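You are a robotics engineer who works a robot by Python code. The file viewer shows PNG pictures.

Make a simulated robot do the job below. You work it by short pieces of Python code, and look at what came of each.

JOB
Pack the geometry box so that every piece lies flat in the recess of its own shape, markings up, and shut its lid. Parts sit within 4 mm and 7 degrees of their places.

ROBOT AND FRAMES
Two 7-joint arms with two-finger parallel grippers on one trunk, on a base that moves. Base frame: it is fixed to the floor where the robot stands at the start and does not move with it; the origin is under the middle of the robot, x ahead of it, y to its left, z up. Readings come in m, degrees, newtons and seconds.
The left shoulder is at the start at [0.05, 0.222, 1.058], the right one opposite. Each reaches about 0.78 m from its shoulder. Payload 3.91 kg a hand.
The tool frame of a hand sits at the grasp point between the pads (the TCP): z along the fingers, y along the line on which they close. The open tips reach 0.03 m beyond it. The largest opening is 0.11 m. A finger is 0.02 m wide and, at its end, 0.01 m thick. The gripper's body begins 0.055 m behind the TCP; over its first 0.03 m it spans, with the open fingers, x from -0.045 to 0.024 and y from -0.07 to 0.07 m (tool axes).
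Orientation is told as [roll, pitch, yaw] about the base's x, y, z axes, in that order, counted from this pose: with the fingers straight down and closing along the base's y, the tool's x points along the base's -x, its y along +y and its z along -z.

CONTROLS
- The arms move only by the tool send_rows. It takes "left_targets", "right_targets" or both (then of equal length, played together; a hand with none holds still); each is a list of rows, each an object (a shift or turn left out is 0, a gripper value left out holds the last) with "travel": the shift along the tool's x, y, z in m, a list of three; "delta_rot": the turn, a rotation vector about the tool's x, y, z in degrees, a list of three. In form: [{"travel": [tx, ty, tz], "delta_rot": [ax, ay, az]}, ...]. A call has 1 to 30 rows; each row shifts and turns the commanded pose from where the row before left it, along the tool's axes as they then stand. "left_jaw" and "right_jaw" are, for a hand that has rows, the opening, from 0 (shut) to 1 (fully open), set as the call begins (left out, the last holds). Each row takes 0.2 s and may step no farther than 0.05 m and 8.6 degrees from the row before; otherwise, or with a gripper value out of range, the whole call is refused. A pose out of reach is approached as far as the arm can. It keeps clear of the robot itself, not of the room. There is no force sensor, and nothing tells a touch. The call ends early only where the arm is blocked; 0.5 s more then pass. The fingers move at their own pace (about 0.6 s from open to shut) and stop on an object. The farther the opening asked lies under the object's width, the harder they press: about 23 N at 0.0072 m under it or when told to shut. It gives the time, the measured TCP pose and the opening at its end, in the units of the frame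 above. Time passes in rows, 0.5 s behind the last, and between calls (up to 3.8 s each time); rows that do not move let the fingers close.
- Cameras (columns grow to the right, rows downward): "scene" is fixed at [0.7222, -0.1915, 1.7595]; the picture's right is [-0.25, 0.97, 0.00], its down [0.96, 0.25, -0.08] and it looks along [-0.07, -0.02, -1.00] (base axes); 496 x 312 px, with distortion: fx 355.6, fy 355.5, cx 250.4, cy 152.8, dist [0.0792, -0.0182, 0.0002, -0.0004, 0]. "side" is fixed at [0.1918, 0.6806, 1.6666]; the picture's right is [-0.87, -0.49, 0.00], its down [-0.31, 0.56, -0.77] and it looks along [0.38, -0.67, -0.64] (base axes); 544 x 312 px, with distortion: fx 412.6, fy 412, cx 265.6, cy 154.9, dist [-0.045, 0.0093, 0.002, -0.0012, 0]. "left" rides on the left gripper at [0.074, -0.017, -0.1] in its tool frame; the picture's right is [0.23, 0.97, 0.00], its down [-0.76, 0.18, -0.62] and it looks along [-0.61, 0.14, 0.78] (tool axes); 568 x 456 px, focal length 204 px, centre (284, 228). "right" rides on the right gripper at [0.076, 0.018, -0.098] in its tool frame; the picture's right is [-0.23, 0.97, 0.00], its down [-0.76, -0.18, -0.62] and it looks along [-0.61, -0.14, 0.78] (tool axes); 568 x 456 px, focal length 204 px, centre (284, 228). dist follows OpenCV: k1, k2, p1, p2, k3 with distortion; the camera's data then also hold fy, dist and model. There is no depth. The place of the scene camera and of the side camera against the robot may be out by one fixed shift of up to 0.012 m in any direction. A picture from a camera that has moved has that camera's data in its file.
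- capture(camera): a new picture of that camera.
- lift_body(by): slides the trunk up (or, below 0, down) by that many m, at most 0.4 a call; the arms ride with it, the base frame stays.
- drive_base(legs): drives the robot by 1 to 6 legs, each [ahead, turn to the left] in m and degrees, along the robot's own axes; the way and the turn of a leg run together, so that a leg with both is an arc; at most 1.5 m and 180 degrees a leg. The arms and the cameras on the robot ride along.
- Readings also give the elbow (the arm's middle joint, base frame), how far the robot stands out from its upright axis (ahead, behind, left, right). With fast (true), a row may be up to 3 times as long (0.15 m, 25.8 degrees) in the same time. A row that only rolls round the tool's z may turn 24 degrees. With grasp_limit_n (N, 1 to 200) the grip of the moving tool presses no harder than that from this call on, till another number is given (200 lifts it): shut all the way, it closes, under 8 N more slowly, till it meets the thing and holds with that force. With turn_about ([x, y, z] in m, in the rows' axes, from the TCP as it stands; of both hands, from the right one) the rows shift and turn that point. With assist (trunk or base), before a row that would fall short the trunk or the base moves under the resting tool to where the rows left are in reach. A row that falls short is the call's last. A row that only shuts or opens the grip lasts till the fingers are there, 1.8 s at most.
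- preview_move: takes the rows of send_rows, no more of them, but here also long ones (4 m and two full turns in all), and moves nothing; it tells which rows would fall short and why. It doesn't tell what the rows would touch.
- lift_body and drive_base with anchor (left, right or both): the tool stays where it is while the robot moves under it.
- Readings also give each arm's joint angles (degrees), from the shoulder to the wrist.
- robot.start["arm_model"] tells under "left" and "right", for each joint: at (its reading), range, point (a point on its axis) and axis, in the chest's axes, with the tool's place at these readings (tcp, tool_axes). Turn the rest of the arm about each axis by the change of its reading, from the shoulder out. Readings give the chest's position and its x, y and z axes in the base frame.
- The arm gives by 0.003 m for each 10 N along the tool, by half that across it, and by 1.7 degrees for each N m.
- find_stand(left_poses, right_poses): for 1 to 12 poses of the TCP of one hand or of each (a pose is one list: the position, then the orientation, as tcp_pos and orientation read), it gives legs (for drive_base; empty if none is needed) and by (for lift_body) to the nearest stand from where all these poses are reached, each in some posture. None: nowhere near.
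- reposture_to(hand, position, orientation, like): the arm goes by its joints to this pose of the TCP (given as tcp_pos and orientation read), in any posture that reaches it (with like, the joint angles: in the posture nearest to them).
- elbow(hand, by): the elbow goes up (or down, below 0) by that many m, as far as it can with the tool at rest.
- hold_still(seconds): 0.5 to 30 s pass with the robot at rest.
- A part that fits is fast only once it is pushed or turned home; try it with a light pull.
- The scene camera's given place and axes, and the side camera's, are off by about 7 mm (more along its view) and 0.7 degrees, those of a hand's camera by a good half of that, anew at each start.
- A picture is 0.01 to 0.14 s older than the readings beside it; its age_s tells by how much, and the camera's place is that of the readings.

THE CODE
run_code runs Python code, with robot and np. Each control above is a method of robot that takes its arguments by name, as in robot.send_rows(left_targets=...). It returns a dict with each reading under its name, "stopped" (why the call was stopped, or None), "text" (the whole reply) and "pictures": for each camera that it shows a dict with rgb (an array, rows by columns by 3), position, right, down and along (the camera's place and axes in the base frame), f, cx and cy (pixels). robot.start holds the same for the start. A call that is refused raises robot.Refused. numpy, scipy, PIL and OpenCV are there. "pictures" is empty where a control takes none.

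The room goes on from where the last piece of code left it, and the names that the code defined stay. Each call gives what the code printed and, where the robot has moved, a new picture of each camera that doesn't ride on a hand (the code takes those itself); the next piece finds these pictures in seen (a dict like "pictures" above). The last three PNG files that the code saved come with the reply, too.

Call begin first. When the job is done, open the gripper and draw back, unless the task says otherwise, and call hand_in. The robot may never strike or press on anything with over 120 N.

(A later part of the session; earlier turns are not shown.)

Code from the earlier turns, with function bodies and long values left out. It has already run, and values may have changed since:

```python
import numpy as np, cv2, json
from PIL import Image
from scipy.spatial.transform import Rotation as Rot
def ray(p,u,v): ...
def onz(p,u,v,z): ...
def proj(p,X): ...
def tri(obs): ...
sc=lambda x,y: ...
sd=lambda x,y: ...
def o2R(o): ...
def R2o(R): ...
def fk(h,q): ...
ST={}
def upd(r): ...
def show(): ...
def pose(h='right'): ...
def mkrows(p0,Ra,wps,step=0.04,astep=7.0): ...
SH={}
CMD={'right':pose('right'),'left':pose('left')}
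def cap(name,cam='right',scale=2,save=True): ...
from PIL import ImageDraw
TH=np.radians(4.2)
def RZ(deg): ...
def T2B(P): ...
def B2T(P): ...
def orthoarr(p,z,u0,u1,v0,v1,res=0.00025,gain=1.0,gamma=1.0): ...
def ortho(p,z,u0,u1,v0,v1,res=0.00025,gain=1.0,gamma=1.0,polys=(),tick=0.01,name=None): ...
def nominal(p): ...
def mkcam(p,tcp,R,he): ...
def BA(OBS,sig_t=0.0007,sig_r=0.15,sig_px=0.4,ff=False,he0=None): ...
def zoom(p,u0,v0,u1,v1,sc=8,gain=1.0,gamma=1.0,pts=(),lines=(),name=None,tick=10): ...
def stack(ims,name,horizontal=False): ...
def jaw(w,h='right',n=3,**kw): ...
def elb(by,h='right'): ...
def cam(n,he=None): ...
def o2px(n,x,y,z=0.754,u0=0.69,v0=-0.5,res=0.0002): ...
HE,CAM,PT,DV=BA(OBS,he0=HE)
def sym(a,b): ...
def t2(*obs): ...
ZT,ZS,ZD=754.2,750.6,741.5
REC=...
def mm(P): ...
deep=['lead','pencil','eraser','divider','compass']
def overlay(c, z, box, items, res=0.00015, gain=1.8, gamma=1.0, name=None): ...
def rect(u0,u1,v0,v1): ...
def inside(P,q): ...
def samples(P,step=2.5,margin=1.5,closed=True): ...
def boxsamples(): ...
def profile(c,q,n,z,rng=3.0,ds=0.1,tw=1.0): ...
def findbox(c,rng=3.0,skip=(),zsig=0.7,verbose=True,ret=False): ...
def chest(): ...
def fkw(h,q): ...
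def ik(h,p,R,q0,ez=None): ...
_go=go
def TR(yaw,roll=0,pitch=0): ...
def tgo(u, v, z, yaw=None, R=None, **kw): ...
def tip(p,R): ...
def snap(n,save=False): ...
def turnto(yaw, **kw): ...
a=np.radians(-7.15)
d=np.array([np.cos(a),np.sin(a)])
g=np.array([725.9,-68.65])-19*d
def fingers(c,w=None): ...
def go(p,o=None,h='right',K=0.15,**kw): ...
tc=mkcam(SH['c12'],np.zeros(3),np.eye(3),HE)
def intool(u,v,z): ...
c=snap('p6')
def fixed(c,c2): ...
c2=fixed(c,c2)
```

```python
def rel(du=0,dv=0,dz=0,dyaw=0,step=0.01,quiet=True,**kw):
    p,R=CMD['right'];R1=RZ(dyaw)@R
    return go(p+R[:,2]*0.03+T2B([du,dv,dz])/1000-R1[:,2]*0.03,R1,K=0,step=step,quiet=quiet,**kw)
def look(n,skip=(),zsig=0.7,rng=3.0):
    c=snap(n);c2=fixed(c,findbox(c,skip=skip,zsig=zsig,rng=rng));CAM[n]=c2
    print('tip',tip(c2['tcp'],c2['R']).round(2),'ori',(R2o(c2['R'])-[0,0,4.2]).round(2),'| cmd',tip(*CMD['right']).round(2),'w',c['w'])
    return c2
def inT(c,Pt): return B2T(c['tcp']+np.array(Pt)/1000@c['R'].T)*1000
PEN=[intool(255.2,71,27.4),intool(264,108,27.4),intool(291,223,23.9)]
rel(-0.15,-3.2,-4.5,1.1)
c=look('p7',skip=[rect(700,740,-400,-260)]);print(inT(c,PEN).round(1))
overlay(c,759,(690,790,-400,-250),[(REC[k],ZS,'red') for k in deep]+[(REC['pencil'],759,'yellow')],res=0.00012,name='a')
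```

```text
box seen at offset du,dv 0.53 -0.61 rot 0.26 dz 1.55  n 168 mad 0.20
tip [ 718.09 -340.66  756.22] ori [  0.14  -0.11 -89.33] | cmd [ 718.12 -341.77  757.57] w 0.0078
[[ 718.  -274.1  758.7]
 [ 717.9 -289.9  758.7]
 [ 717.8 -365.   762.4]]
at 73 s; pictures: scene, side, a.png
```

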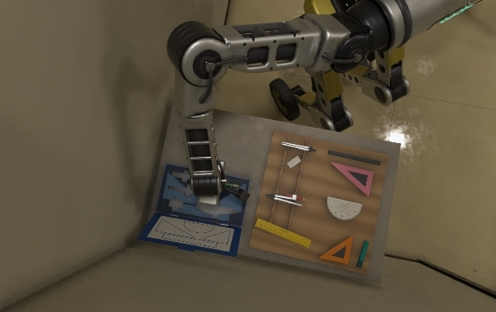

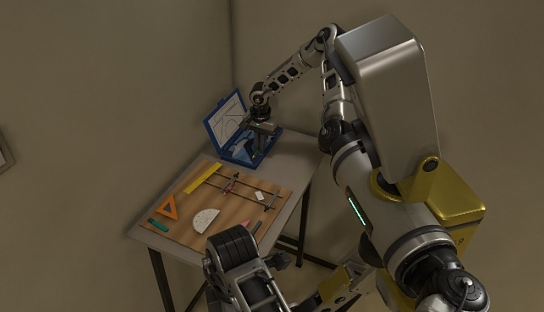

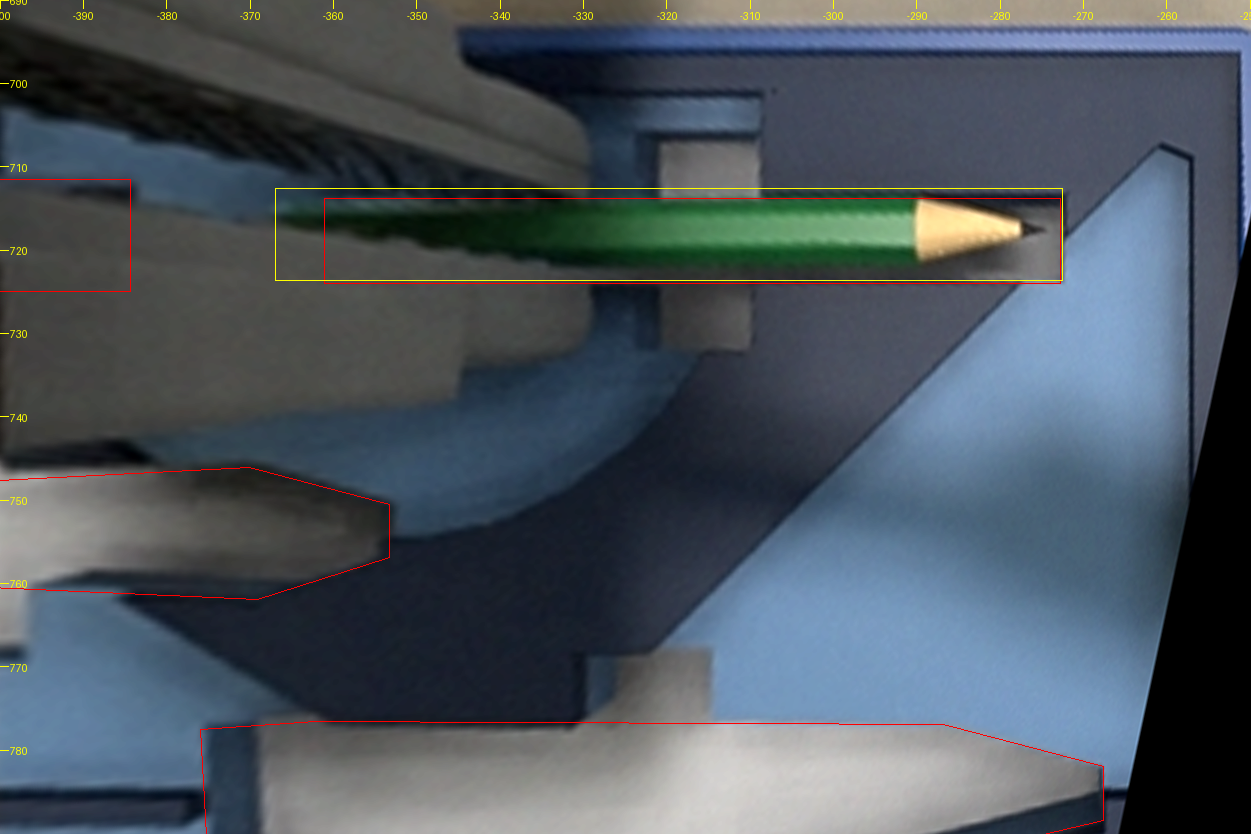

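```python
rel(0.3,0,-4.8)
c=look('p8',skip=[rect(700,740,-400,-260)]);print(inT(c,PEN).round(1))
print(jaw(0.0125,n=4))
rel(dz=30)
rel(du=25,dz=15,jaw=0.06/0.11,step=0.02)
c=look('p9',skip=[rect(710,726,-370,-270)])
stack([overlay(CAM['p8'],754,(690,750,-400,-250),[(REC['pencil'],754,'yellow')],res=0.00012),overlay(c,745,(690,750,-400,-250),[(REC['pencil'],745,'yellow')],res=0.00012)],'a')
```

```text
box seen at offset du,dv 0.44 -0.25 rot 0.30 dz 0.57  n 154 mad 0.21
tip [ 718.1  -340.47  751.83] ori [ 1.100e-01 -1.000e-02 -8.933e+01] | cmd [ 718.42 -341.77  752.77] w 0.0078
[[ 718.  -273.9  754.4]
 [ 717.9 -289.7  754.4]
 [ 717.8 -364.8  757.9]]
0.0122
box seen at offset du,dv -0.01 -1.04 rot -0.19 dz 0.23  n 196 mad 0.22
tip [ 743.92 -340.67  797.35] ori [-2.900e-01 -2.000e-02 -8.888e+01] | cmd [ 743.42 -341.77  797.77] w 0.0595
at 76 s; pictures: scene, side, a.png
```

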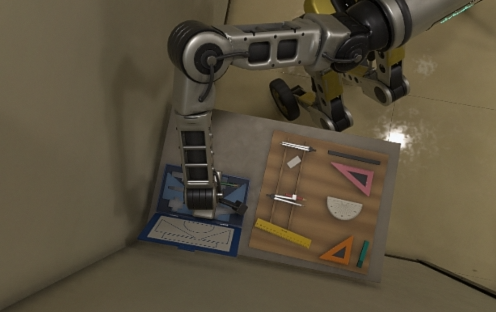

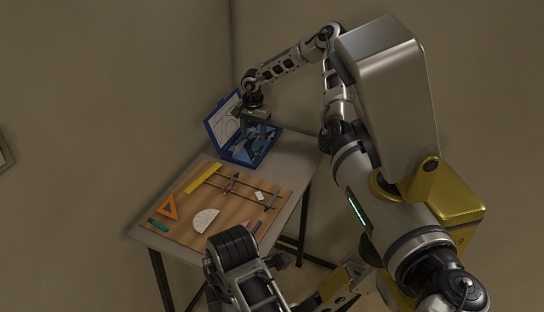

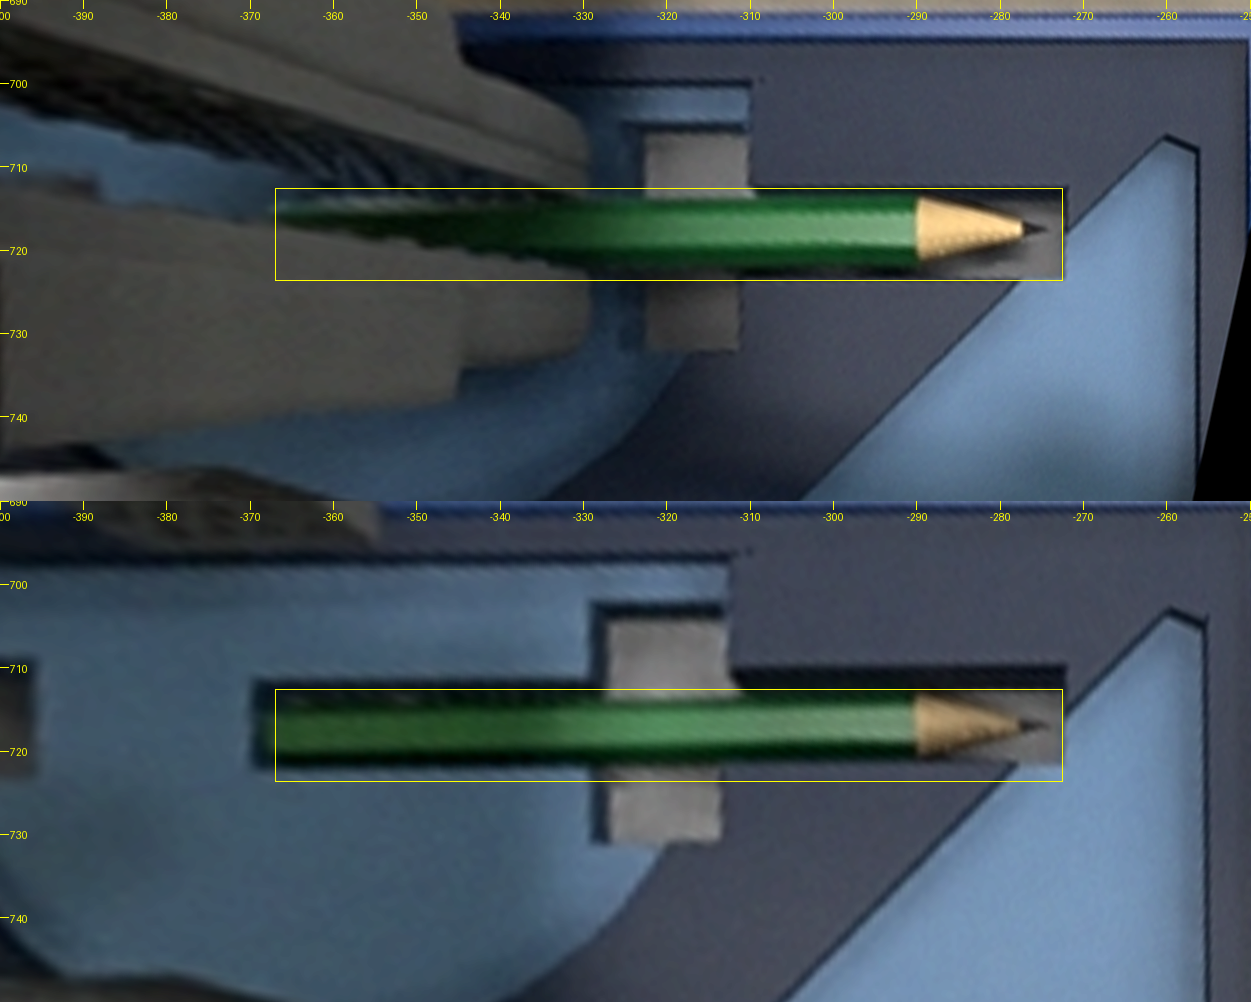

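```python
tgo(750,-200,820,yaw=-70,jaw=0.04/0.11,quiet=True)
tgo(832,88,790,yaw=-8)
c=snap('l1');print(tip(c['tcp'],c['R']))
stack([overlay(cam(n),751,(785,885,50,115),[],res=0.00013,gain=1.6) for n in('l1','c5','c2')],'a',True)
```

```text
r [0.8219, 0.1464, 0.8191] [-0.3, 0.1, -3.5] err [-1.4 -2.3 -0.9] [-0.3  0.1  0.3] w 0.0395 q [57.5, 44.7, -44.6, 77.0, -117.4, 104.1, -112.2] elb [0.6864, -0.098, 0.9481] cz 1.0564
[831.15828358  86.61123672 789.56811701]
at 80 s; pictures: scene, side, a.png
```

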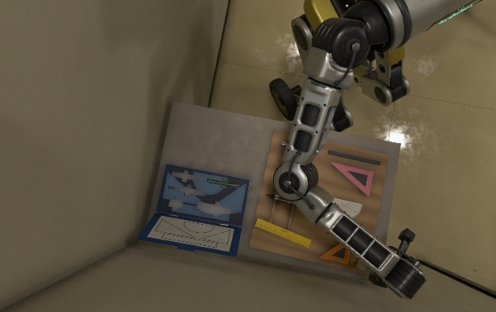

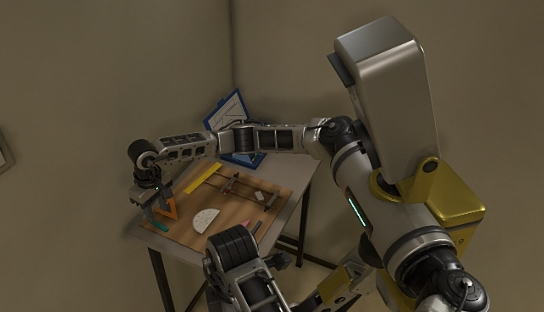

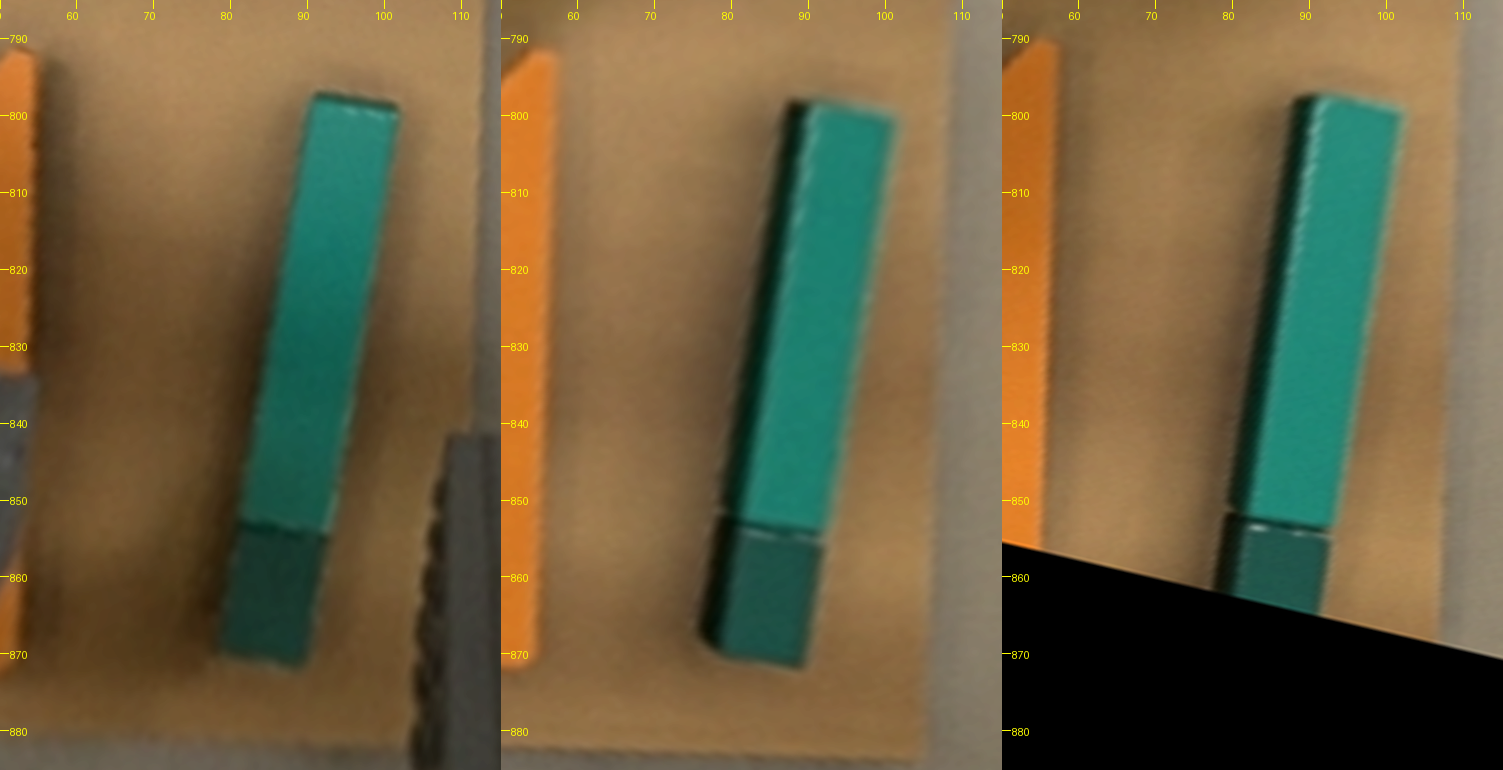

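```python
elb(0.25)
tgo(834.9,90.25,765,yaw=-9.6,jaw=0.018/0.11)
c=snap('l2');print(tip(c['tcp'],c['R']))
overlay(c,751,(785,885,50,115),[(F[:,:2],751,'red') for F in fingers(c)],res=0.00013,gain=1.6,name='a')
```

```text
elbow None [0.6904, -0.07, 1.1473] [115.7, 40.4, -146.1, 77.1, -58.3, 59.9, -113.6] err [-1.4 -1.9 -1.3]
r [0.8251, 0.1508, 0.7962] [-0.2, 0.1, -5.6] err [-0.9 -0.4  1.2] [-0.2  0.1 -0.2] w 0.0195 q [110.2, 40.7, -141.7, 74.3, -61.4, 60.0, -111.3] elb [0.6972, -0.0672, 1.1212] cz 1.056
[834.44610823  90.31566716 765.47084596]
at 84 s; pictures: scene, side, a.png
```

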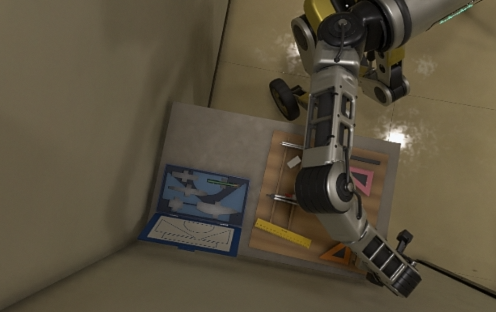

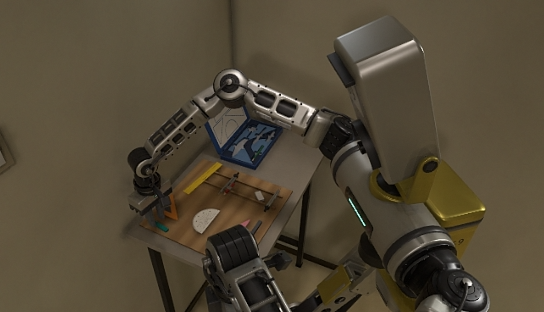

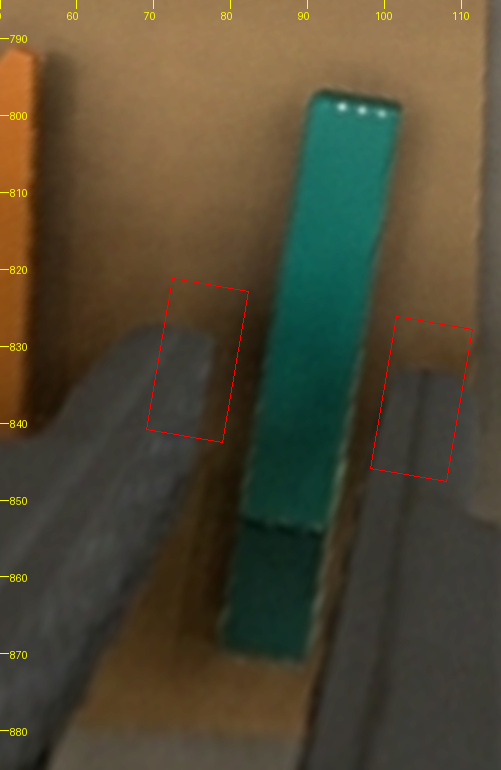

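```python
rel(0,0.1,-18.2)
c=snap('l3');print(tip(c['tcp'],c['R']))
print(jaw(0,n=6,grasp_limit_n=10))
rel(dz=35)
c=snap('l4');print(tip(c['tcp'],c['R']))
def toolview(p,z,x0=-70,x1=85,y0=-40,y1=40,res=0.125,gain=1.8,polys=(),name=None):
    # the plane z (mm, tool axes) seen from above: right = tool x, down = tool y
    xs=np.arange(x0,x1,res)+res/2;ys=np.arange(y0,y1,res)+res/2
    X,Y=np.meshgrid(xs,ys)
    uv=proj(tc,np.stack([X.ravel(),Y.ravel(),np.full(X.size,z)],1)/1000).astype(np.float32)
    im=cv2.remap(np.ascontiguousarray(p['rgb']),uv[:,0].reshape(X.shape),uv[:,1].reshape(X.shape),cv2.INTER_CUBIC)
    I=Image.fromarray(np.clip(im*float(gain),0,255).astype(np.uint8));d=ImageDraw.Draw(I)
    for x in range(-(-x0//10)*10,x1,10):
        a=(x-x0)/res;d.line([(a,0),(a,8)],fill='yellow');d.text((a-6,10),str(x),fill='yellow')
    for y in range(-(-y0//10)*10,y1,10):
        a=(y-y0)/res;d.line([(0,a),(8,a)],fill='yellow');d.text((10,a-5),str(y),fill='yellow')
    for P,col in polys:
        q=[((a[0]-x0)/res-.5,(a[1]-y0)/res-.5) for a in P];d.line(q+[q[0]],fill=col)
    if name:I.save(name+'.png')
    return I
stack([toolview(SH[n],26,y0=-25,y1=25,polys=[(rect(-36.8,36.8,-5.7,5.7),'red')]) for n in('l3','l4')],'a')
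```

```text
[834.59888283  89.68489122 747.58495081]
0.0115
[835.20416666  89.98263982 783.79063353]
at 88 s; pictures: scene, side, a.png
```

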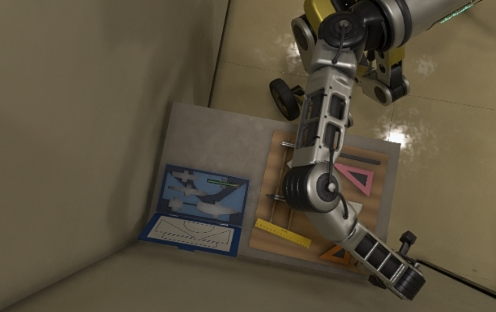

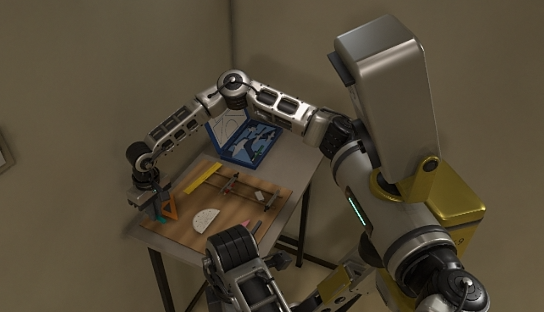

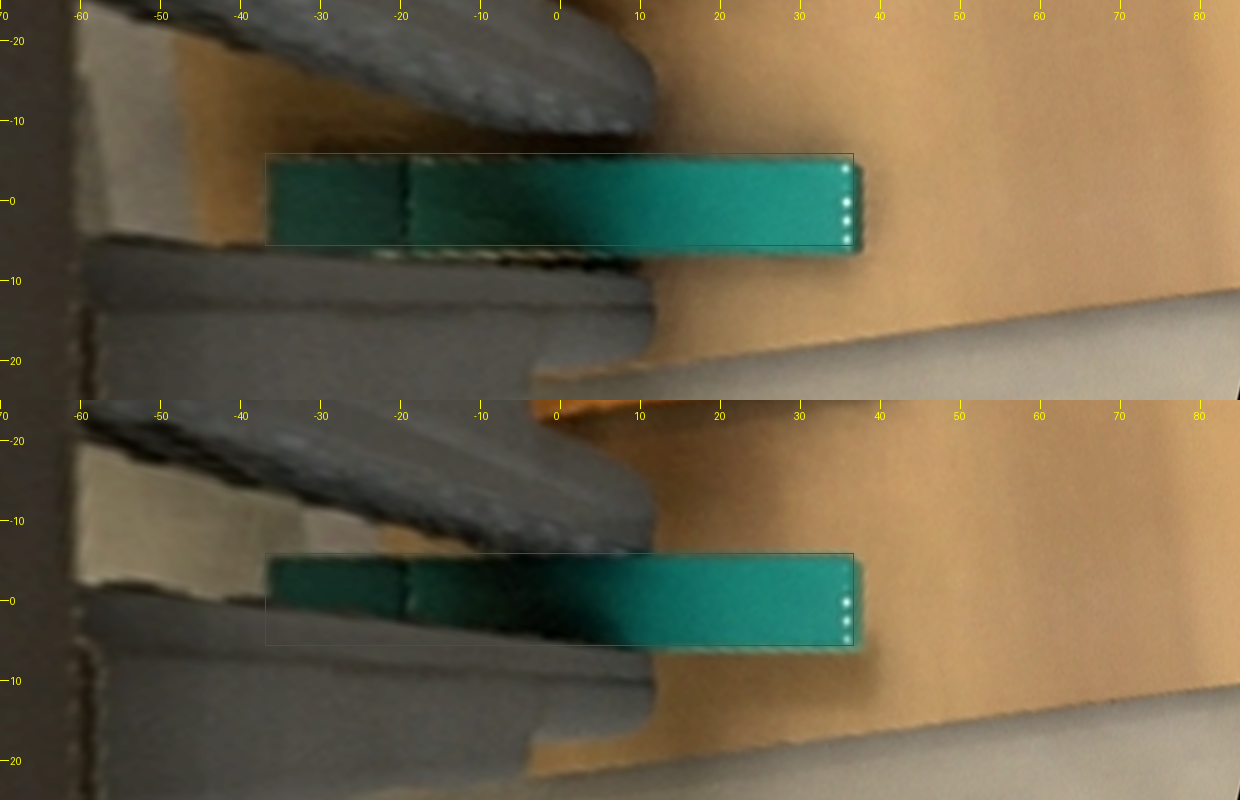

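```python
tgo(780,40,810,yaw=-50)
tgo(725,-150,810,yaw=-90)
tgo(717.5,-330,800,yaw=-90)
tgo(717.5,-430.2,790,yaw=-90,step=0.025)
tgo(717.5,-430.2,766,step=0.015)
c=look('l5',skip=[rect(690,742,-520,-400),rect(710,726,-370,-270)])
LEAD=[(x,y,26.3) for x,y in rect(-36.6,36.7,-5.5,5.9)]
def report(c,P,key):
    Q=inT(c,P);print('piece',Q.round(1).tolist());print('clear',[round(inside(REC[key],q),1) for q in Q])
    return Q
Q=report(c,LEAD,'lead')
overlay(c,Q[0,2],(690,790,-490,-340),[(REC[k],ZS,'red') for k in deep]+[(REC['lead'],Q[0,2],'yellow')],res=0.00012,gain=2.2,name='a')
```

```text
r [0.777, 0.0964, 0.84] [0.1, 0.0, -46.0] err [ 2.  -0.6  0. ] [ 0.1 -0.1 -0.2] w 0.0115 q [110.9, 62.1, -123.0, 97.7, -82.1, 74.5, -57.7] elb [0.6889, -0.1701, 1.1041] cz 1.0591
r [0.7344, -0.0963, 0.8414] [0.0, 0.3, -85.8] err [0.4 0.2 1.4] [0.3 0.  0. ] w 0.0115 q [119.3, 106.2, -118.6, 119.7, -96.8, 93.4, -34.4] elb [0.5726, -0.3362, 1.0196] cz 1.0572
r [0.7404, -0.2759, 0.8329] [-0.1, 0.4, -85.6] err [0.7 0.7 2.9] [0.4 0.1 0.2] w 0.0115 q [110.2, 127.3, -103.1, 106.2, -100.5, 96.3, -70.2] elb [0.4731, -0.3756, 0.9954] cz 1.0556
r [0.7471, -0.3786, 0.8224] [-0.2, 0.4, -85.7] err [ 0.  -2.1  2.4] [0.4 0.2 0.1] w 0.0115 q [110.0, 129.7, -101.2, 88.4, -102.5, 94.1, -90.4] elb [0.4593, -0.378, 0.9976] cz 1.06
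r [0.7484, -0.3771, 0.798] [0.1, 0.0, -85.6] err [ 1.3 -0.6  2. ] [ 0.  -0.1  0.2] w 0.0115 q [110.5, 129.9, -105.8, 87.7, -102.9, 89.7, -90.3] elb [0.458, -0.381, 0.9941] cz 1.06
box seen at offset du,dv 0.86 0.53 rot -0.19 dz 1.38  n 167 mad 0.39
tip [ 717.46 -430.8   765.86] ori [  0.     0.09 -89.59] | cmd [ 717.69 -430.3   766.3 ] w 0.0115
piece [[712.2, -467.4, 769.5], [723.6, -467.4, 769.5], [723.1, -394.1, 769.6], [711.7, -394.1, 769.6]]
clear [1.3, 1.1, 1.6, 1.4]
at 95 s; pictures: scene, side, a.png
```

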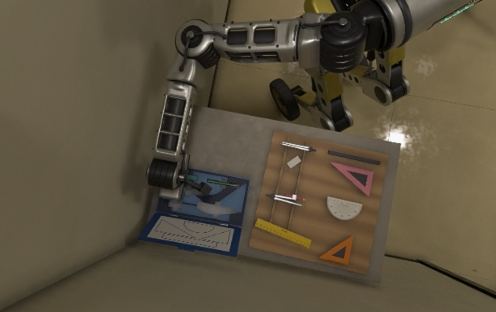

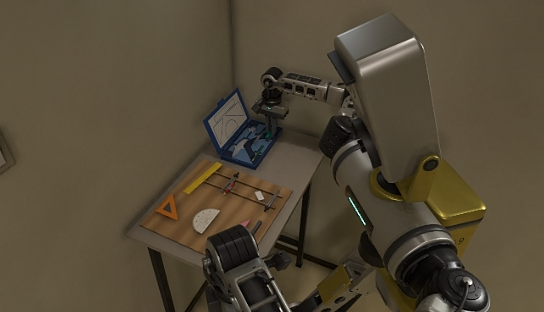

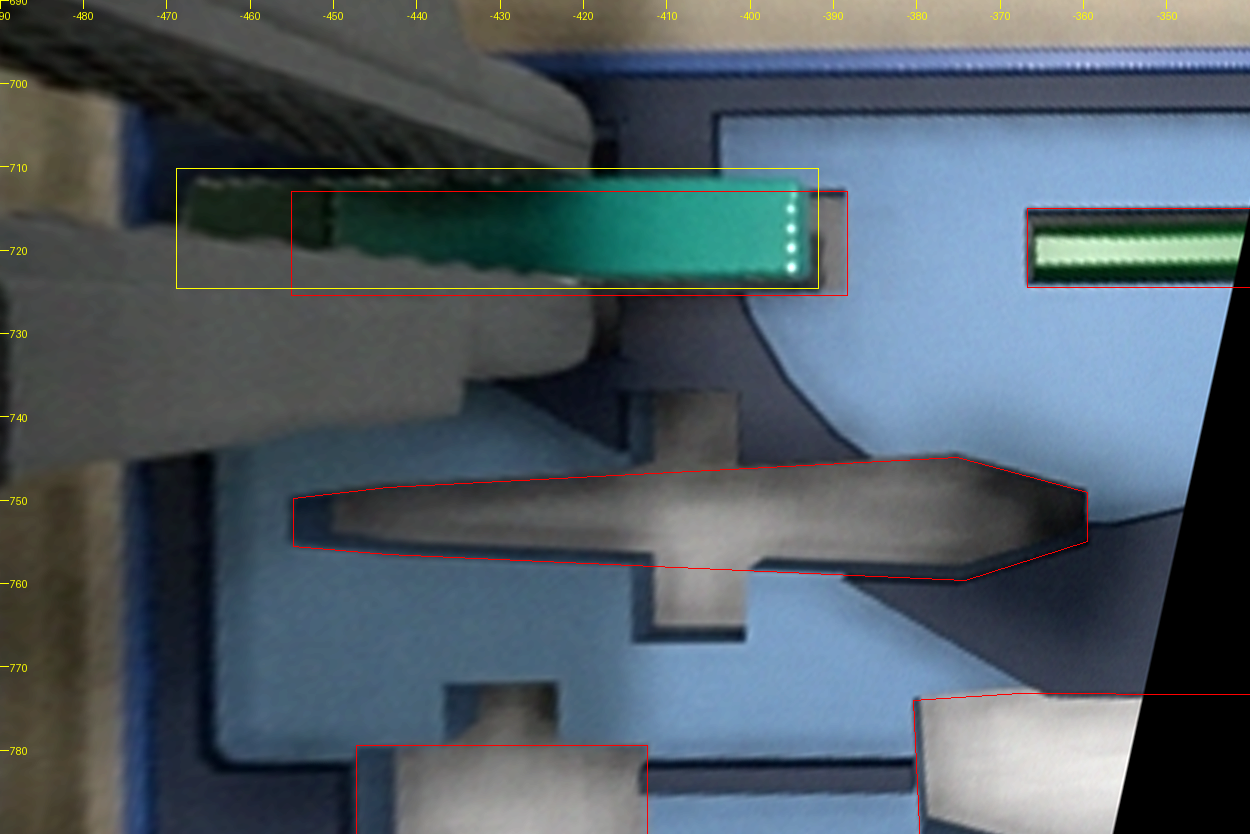

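```python
rel(-0.15,0.5,-7,-0.4)
SK=[rect(690,742,-520,-400),rect(710,726,-370,-270)]
c=look('l6',skip=SK);Q=report(c,LEAD,'lead')
rel(0,0,-3.6)
c=look('l7',skip=SK);Q=report(c,LEAD,'lead')
overlay(c,Q[0,2],(690,750,-490,-340),[(REC['lead'],Q[0,2],'yellow')],res=0.00012,gain=2.2,name='a')
```

```text
box seen at offset du,dv 0.79 0.70 rot -0.03 dz 1.04  n 165 mad 0.38
tip [ 717.45 -430.24  758.8 ] ori [ 5.00e-02  2.20e-01 -9.03e+01] | cmd [ 717.54 -429.8   759.3 ] w 0.0115
piece [[711.8, -466.8, 762.4], [723.2, -466.9, 762.4], [723.5, -393.6, 762.6], [712.1, -393.5, 762.6]]
clear [1.5, 1.5, 1.2, 1.8]
box seen at offset du,dv 0.74 0.28 rot -0.05 dz 0.21  n 185 mad 0.36
tip [ 717.21 -430.27  756.12] ori [-6.000e-02  1.200e-01 -9.025e+01] | cmd [ 717.54 -429.8   755.7 ] w 0.0115
piece [[711.6, -466.9, 759.8], [723.0, -466.9, 759.7], [723.3, -393.6, 759.9], [711.9, -393.6, 759.9]]
clear [1.3, 1.7, 1.4, 1.6]
at 96 s; pictures: scene, side, a.png
```

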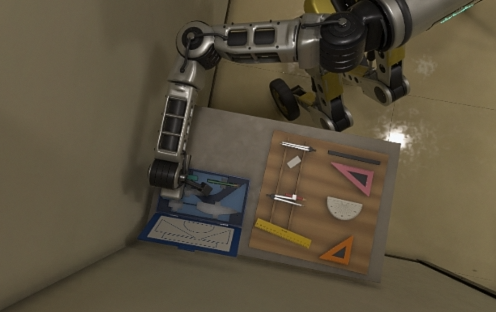

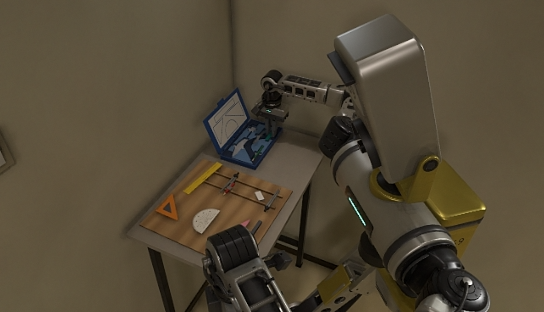

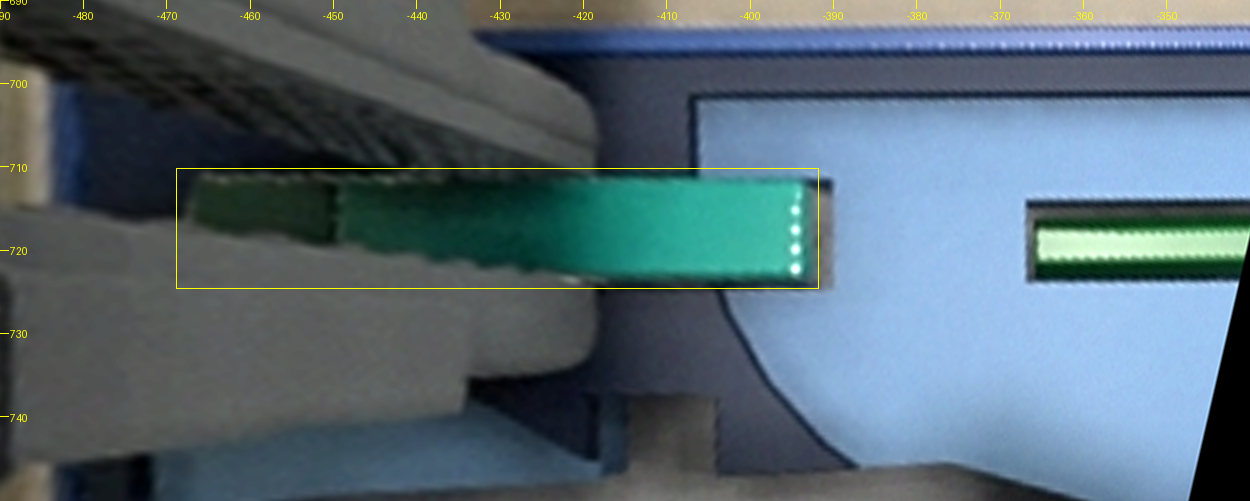

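```python
rel(0.1,0,-0.7)
print(jaw(0.016,n=4))
rel(dz=25)
rel(du=5,dv=35,dz=10,jaw=0.05/0.11,step=0.02)
c=look('l8',skip=[rect(708,727,-470,-390),rect(710,726,-370,-270)])
overlay(c,748.2,(690,750,-490,-340),[(REC['lead'],748.2,'yellow')],res=0.00012,gain=2.2,name='a')
elb(0.25)
```

```text
0.0163
box seen at offset du,dv 0.05 0.22 rot 0.05 dz 1.93  n 174 mad 0.29
tip [ 724.08 -394.87  787.89] ori [ 1.40e-01  2.00e-02 -9.03e+01] | cmd [ 722.64 -394.8   790.  ] w 0.0506
elbow None [0.5828, -0.2642, 1.2328] [-0.1, 128.4, -76.5, 94.0, -17.5, 36.5, -116.6] err [ 1.6 -0.2 -2. ]
at 102 s; pictures: scene, side, a.png
```

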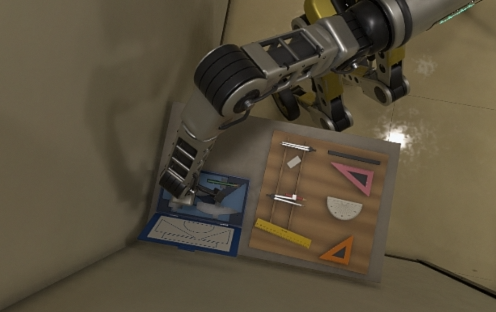

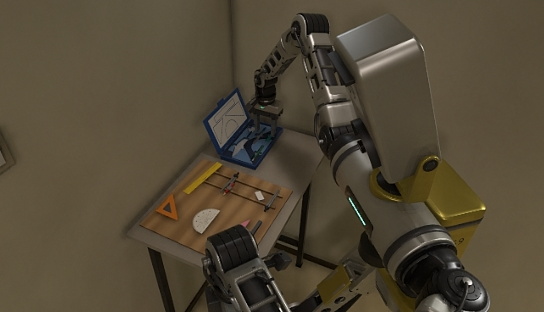

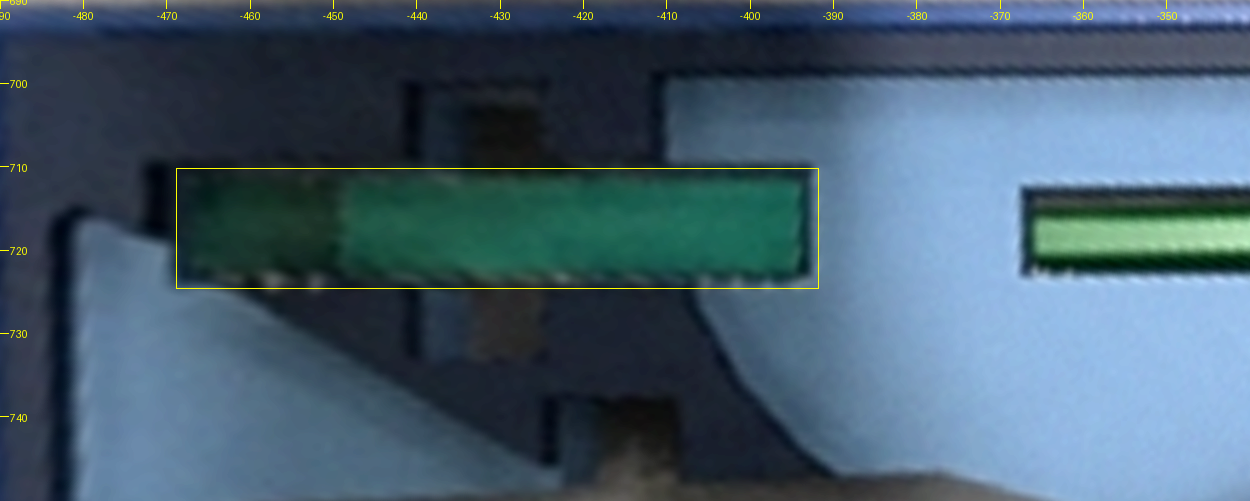

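```python
tgo(700,-280,815,yaw=-90,quiet=True)
tgo(620,-150,815,yaw=-90)
c=snap('d0')
tgo(582,-140,795,yaw=-90,jaw=0.045/0.11)
c=snap('d1');print(tip(c['tcp'],c['R']))
stack([overlay(cam(n),756,(560,650,-205,-65),[],res=0.00012,gain=1.5) for n in('d1','c12')],'a')
```

```text
r [0.6293, -0.1045, 0.8444] [0.1, -0.1, -85.9] err [-0.  -0.3 -0.6] [-0.1 -0.1 -0.1] w 0.0506 q [-4.7, 147.4, -43.5, 142.8, -63.9, 21.9, -37.1] elb [0.5511, -0.1908, 1.299] cz 1.0573
Traceback (most recent call last):
  File "code35", line 5, in <module>
    tgo(582,-140,795,yaw=-90,jaw=0.045/0.11)
    ~~~^^^^^^^^^^^^^^^^^^^^^^^^^^^^^^^^^^^^^
  File "code23", line 15, in tgo
    return go(T2B([u,v,z])/1000-R[:,2]*0.03,R,**kw)
  File "code26", line 3, in go
    r=_go(p,o,h,**kw)
  File "code8", line 15, in go
    raise RuntimeError('PREVIEW: '+pv['text'])
RuntimeError: PREVIEW: right hand would fall short: row 1, 2 (row 1: joint 2, 4 at its end (1 is at the shoulder); short by 0.015 m and 0.0 degrees; the last pose is in reach with the trunk moved by 0.1 m; with assist the robot looks for a place from which the rows are in reach)
at 104 s; pictures: scene, side
```

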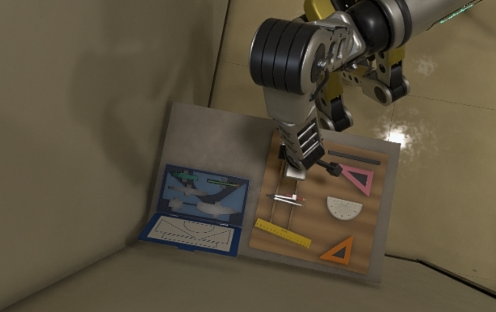

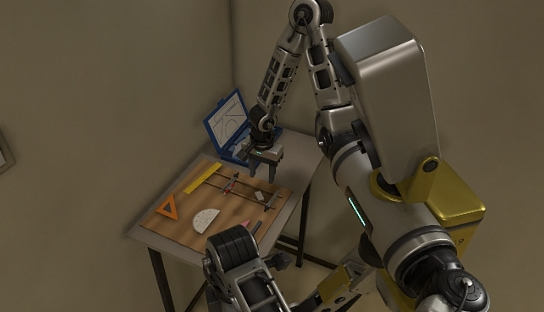

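```python
def lift(by):
    r=upd(robot.lift_body(by=by));print(r['stopped'],ST['chest position'],ST['right_tcp_pos'],ST['trunk travel left (down, up)'])
    for h in CMD: CMD[h]=(CMD[h][0]+[0,0,by],CMD[h][1])
lift(0.1)
tgo(620,-150,830,yaw=-90)
tgo(582,-140,795,yaw=-90,jaw=0.045/0.11)
c=snap('d1');print(tip(c['tcp'],c['R']))
stack([overlay(cam(n),756,(560,650,-205,-65),[],res=0.00012,gain=1.5) for n in('d1','c12')],'a')
```

```text
None [0.2147, 0.0306, 1.1576] [0.6309, -0.1046, 0.9439] [-0.4, 0.082]
r [0.6313, -0.1051, 0.8611] [-0.1, 0.1, -86.0] err [ 2.  -0.9  1.1] [ 0.1  0.1 -0.2] w 0.0506 q [-19.2, 128.5, -39.2, 137.7, -110.9, 22.9, 4.2] elb [0.6272, -0.2154, 1.3191] cz 1.158
r [0.5928, -0.0968, 0.8242] [0.0, 0.0, -86.0] err [ 2.1  0.2 -0.8] [ 0.   0.  -0.2] w 0.0446 q [-18.9, 112.4, -39.3, 140.6, -130.0, 37.9, 16.8] elb [0.635, -0.2588, 1.2495] cz 1.158
[ 583.36391353 -140.14523125  794.53774317]
at 109 s; pictures: scene, side, a.png
```

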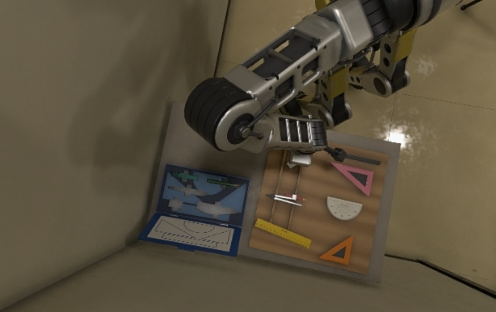

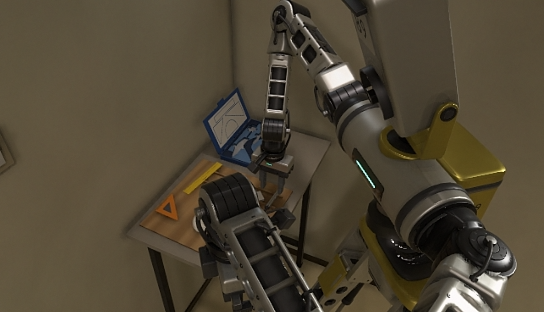

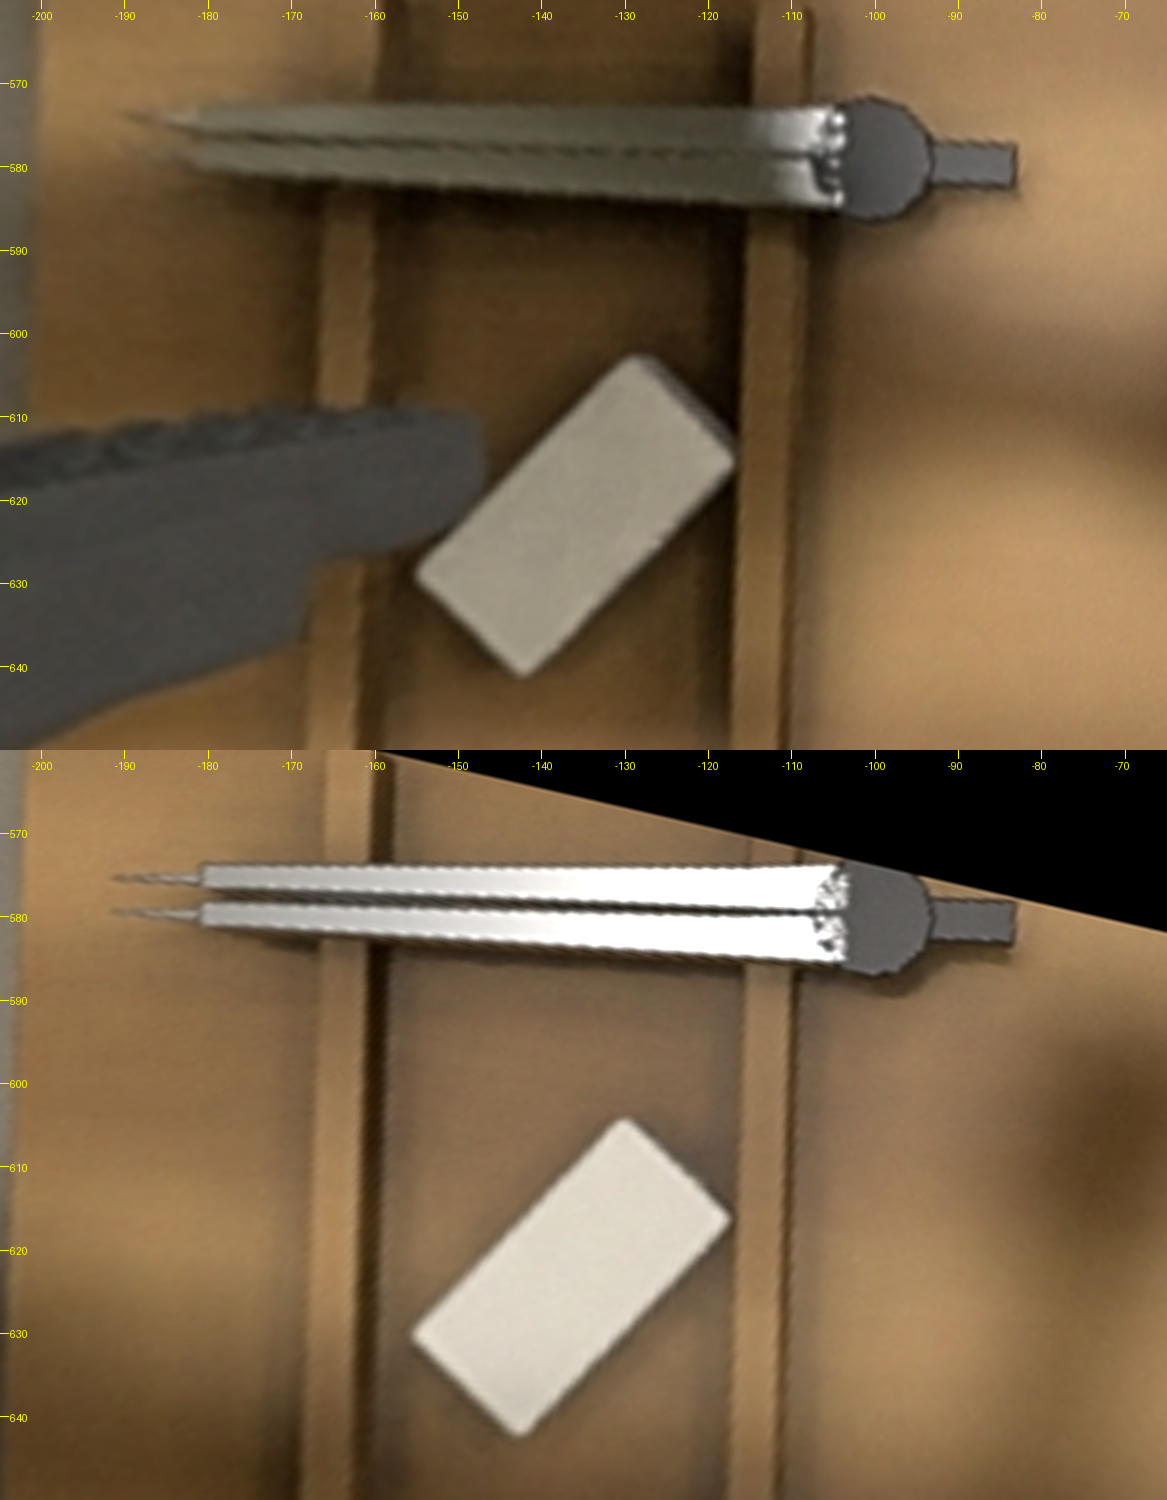

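```python
print('eraser',t2(('s1',155,153),('c12',444,152)),t2(('s1',203,180),('c12',489,181)),t2(('s1',199,254),('c12',454,272)),t2(('s1',153,234),('c12',411,249)))
print([(n,(B2T(cam(n)['position'])*1000).round()) for n in('s1','c12','d1','d0','c13','b2','c11','s2','s3','c9','b1')])
stack([overlay(cam('s1'),756,(560,650,-205,-65),[],res=0.00012,gain=1.5),overlay(cam('s2'),756,(700,750,-205,-65),[],res=0.00012,gain=1.5)],'a')
```

```text
eraser (array([ 604.1, -130.7,  752.2]), [0.0001, 0.0001]) (array([ 616.6, -118.2,  751.7]), [0.0005, 0.0005]) (array([ 642.8, -143.2,  752.5]), [0.0002, 0.0002]) (array([ 630.3, -155.9,  754.6]), [0.0002, 0.0002])
[('s1', array([638.,  45., 977.])), ('c12', array([607., -87., 936.])), ('d1', array([597., -75., 921.])), ('d0', array([634., -84., 941.])), ('c13', array([586., -31., 936.])), ('b2', array([ 752., -251.,  977.])), ('c11', array([ 725., -106.,  927.])), ('s2', array([739.,  34., 976.])), ('s3', array([ 728., -103.,  976.])), ('c9', array([776.,  50., 938.])), ('b1', array([ 706., -162.,  977.]))]
at 109 s; pictures: a.png
```

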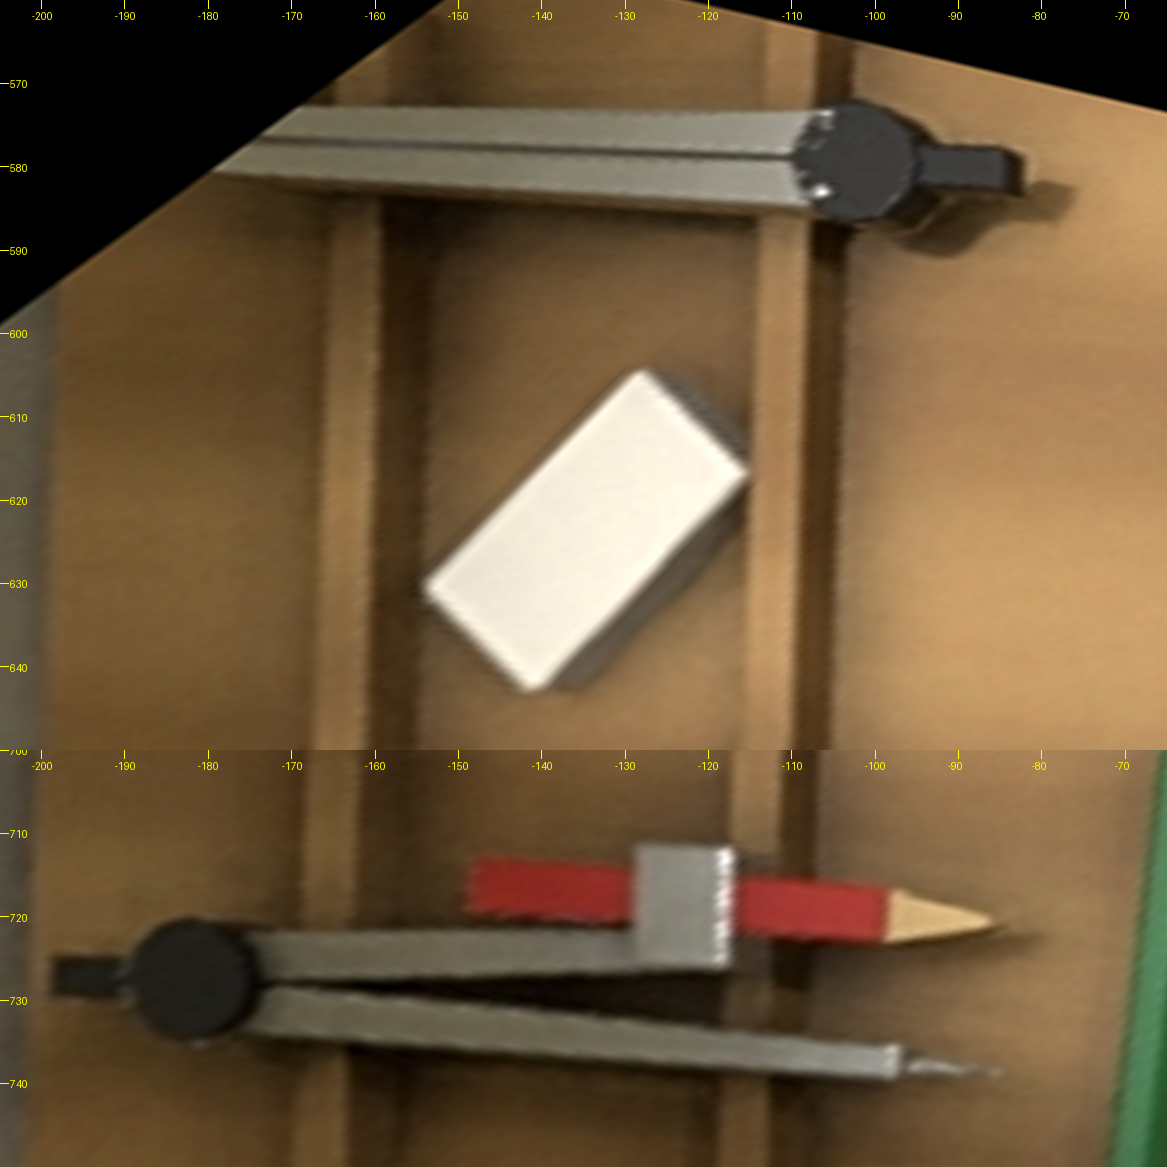

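```python
tgo(578.3,-128,770,yaw=-91.5,jaw=0.02/0.11,step=0.015)
c=snap('d2');print(tip(c['tcp'],c['R']))
zt=tip(c['tcp'],c['R'])[2]
toolview(c,30+zt-756.5,y0=-25,y1=25,polys=[(rect(-65,50,0,0),'red')],name='a')
```

```text
r [0.5873, -0.0857, 0.7989] [0.1, 0.0, -87.3] err [ 1.2 -0.4 -1.1] [ 0.  -0.1  0. ] w 0.0286 q [-21.9, 102.1, -34.8, 138.1, -132.3, 46.0, 16.2] elb [0.6352, -0.2747, 1.2011] cz 1.158
[ 579.31772547 -128.28713604  769.43489548]
at 110 s; pictures: scene, side, a.png
```

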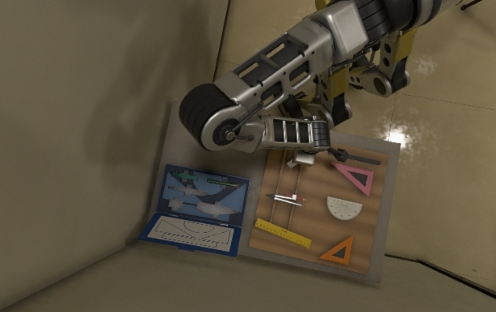

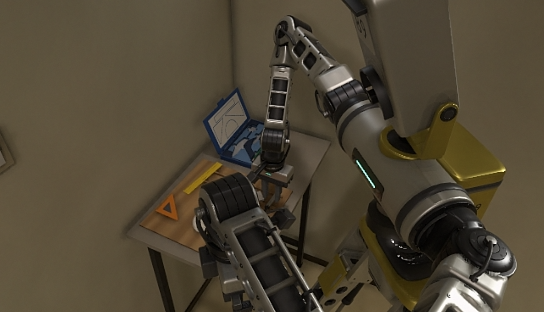

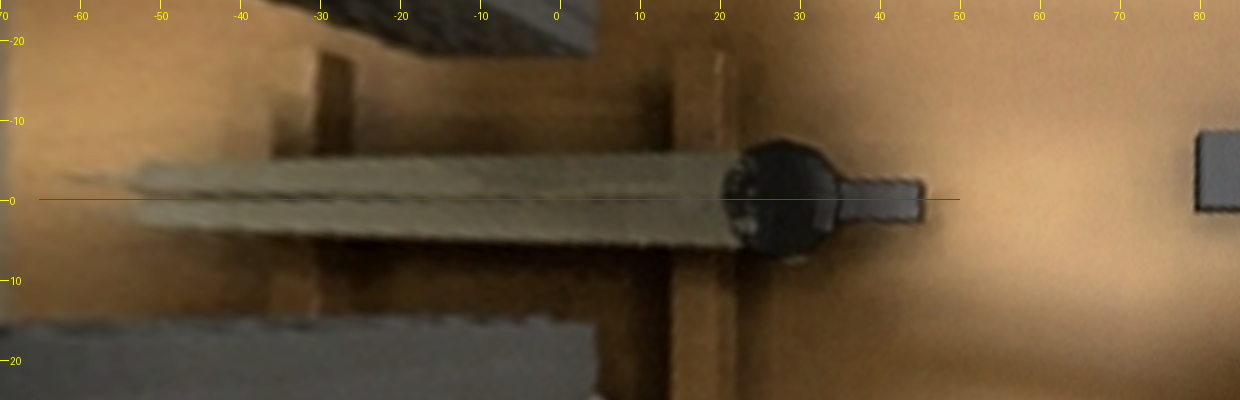

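```python
rel(-0.1,0,-17,-0.3)
c=snap('d3');print(tip(c['tcp'],c['R']),c['w'])
print(jaw(0,n=7,grasp_limit_n=15))
c=snap('d4')
rel(dz=30)
c=snap('d5');print(tip(c['tcp'],c['R']),c['w'])
stack([toolview(SH[n],26,y0=-20,y1=20,polys=[(rect(-65,50,0,0),'red')]) for n in('d3','d4','d5')],'a')
```

```text
[ 578.86213642 -127.95722061  753.14513926] 0.0195
0.0094
[ 578.15999249 -127.7915151   783.04032513] 0.0094
at 114 s; pictures: scene, side, a.png
```

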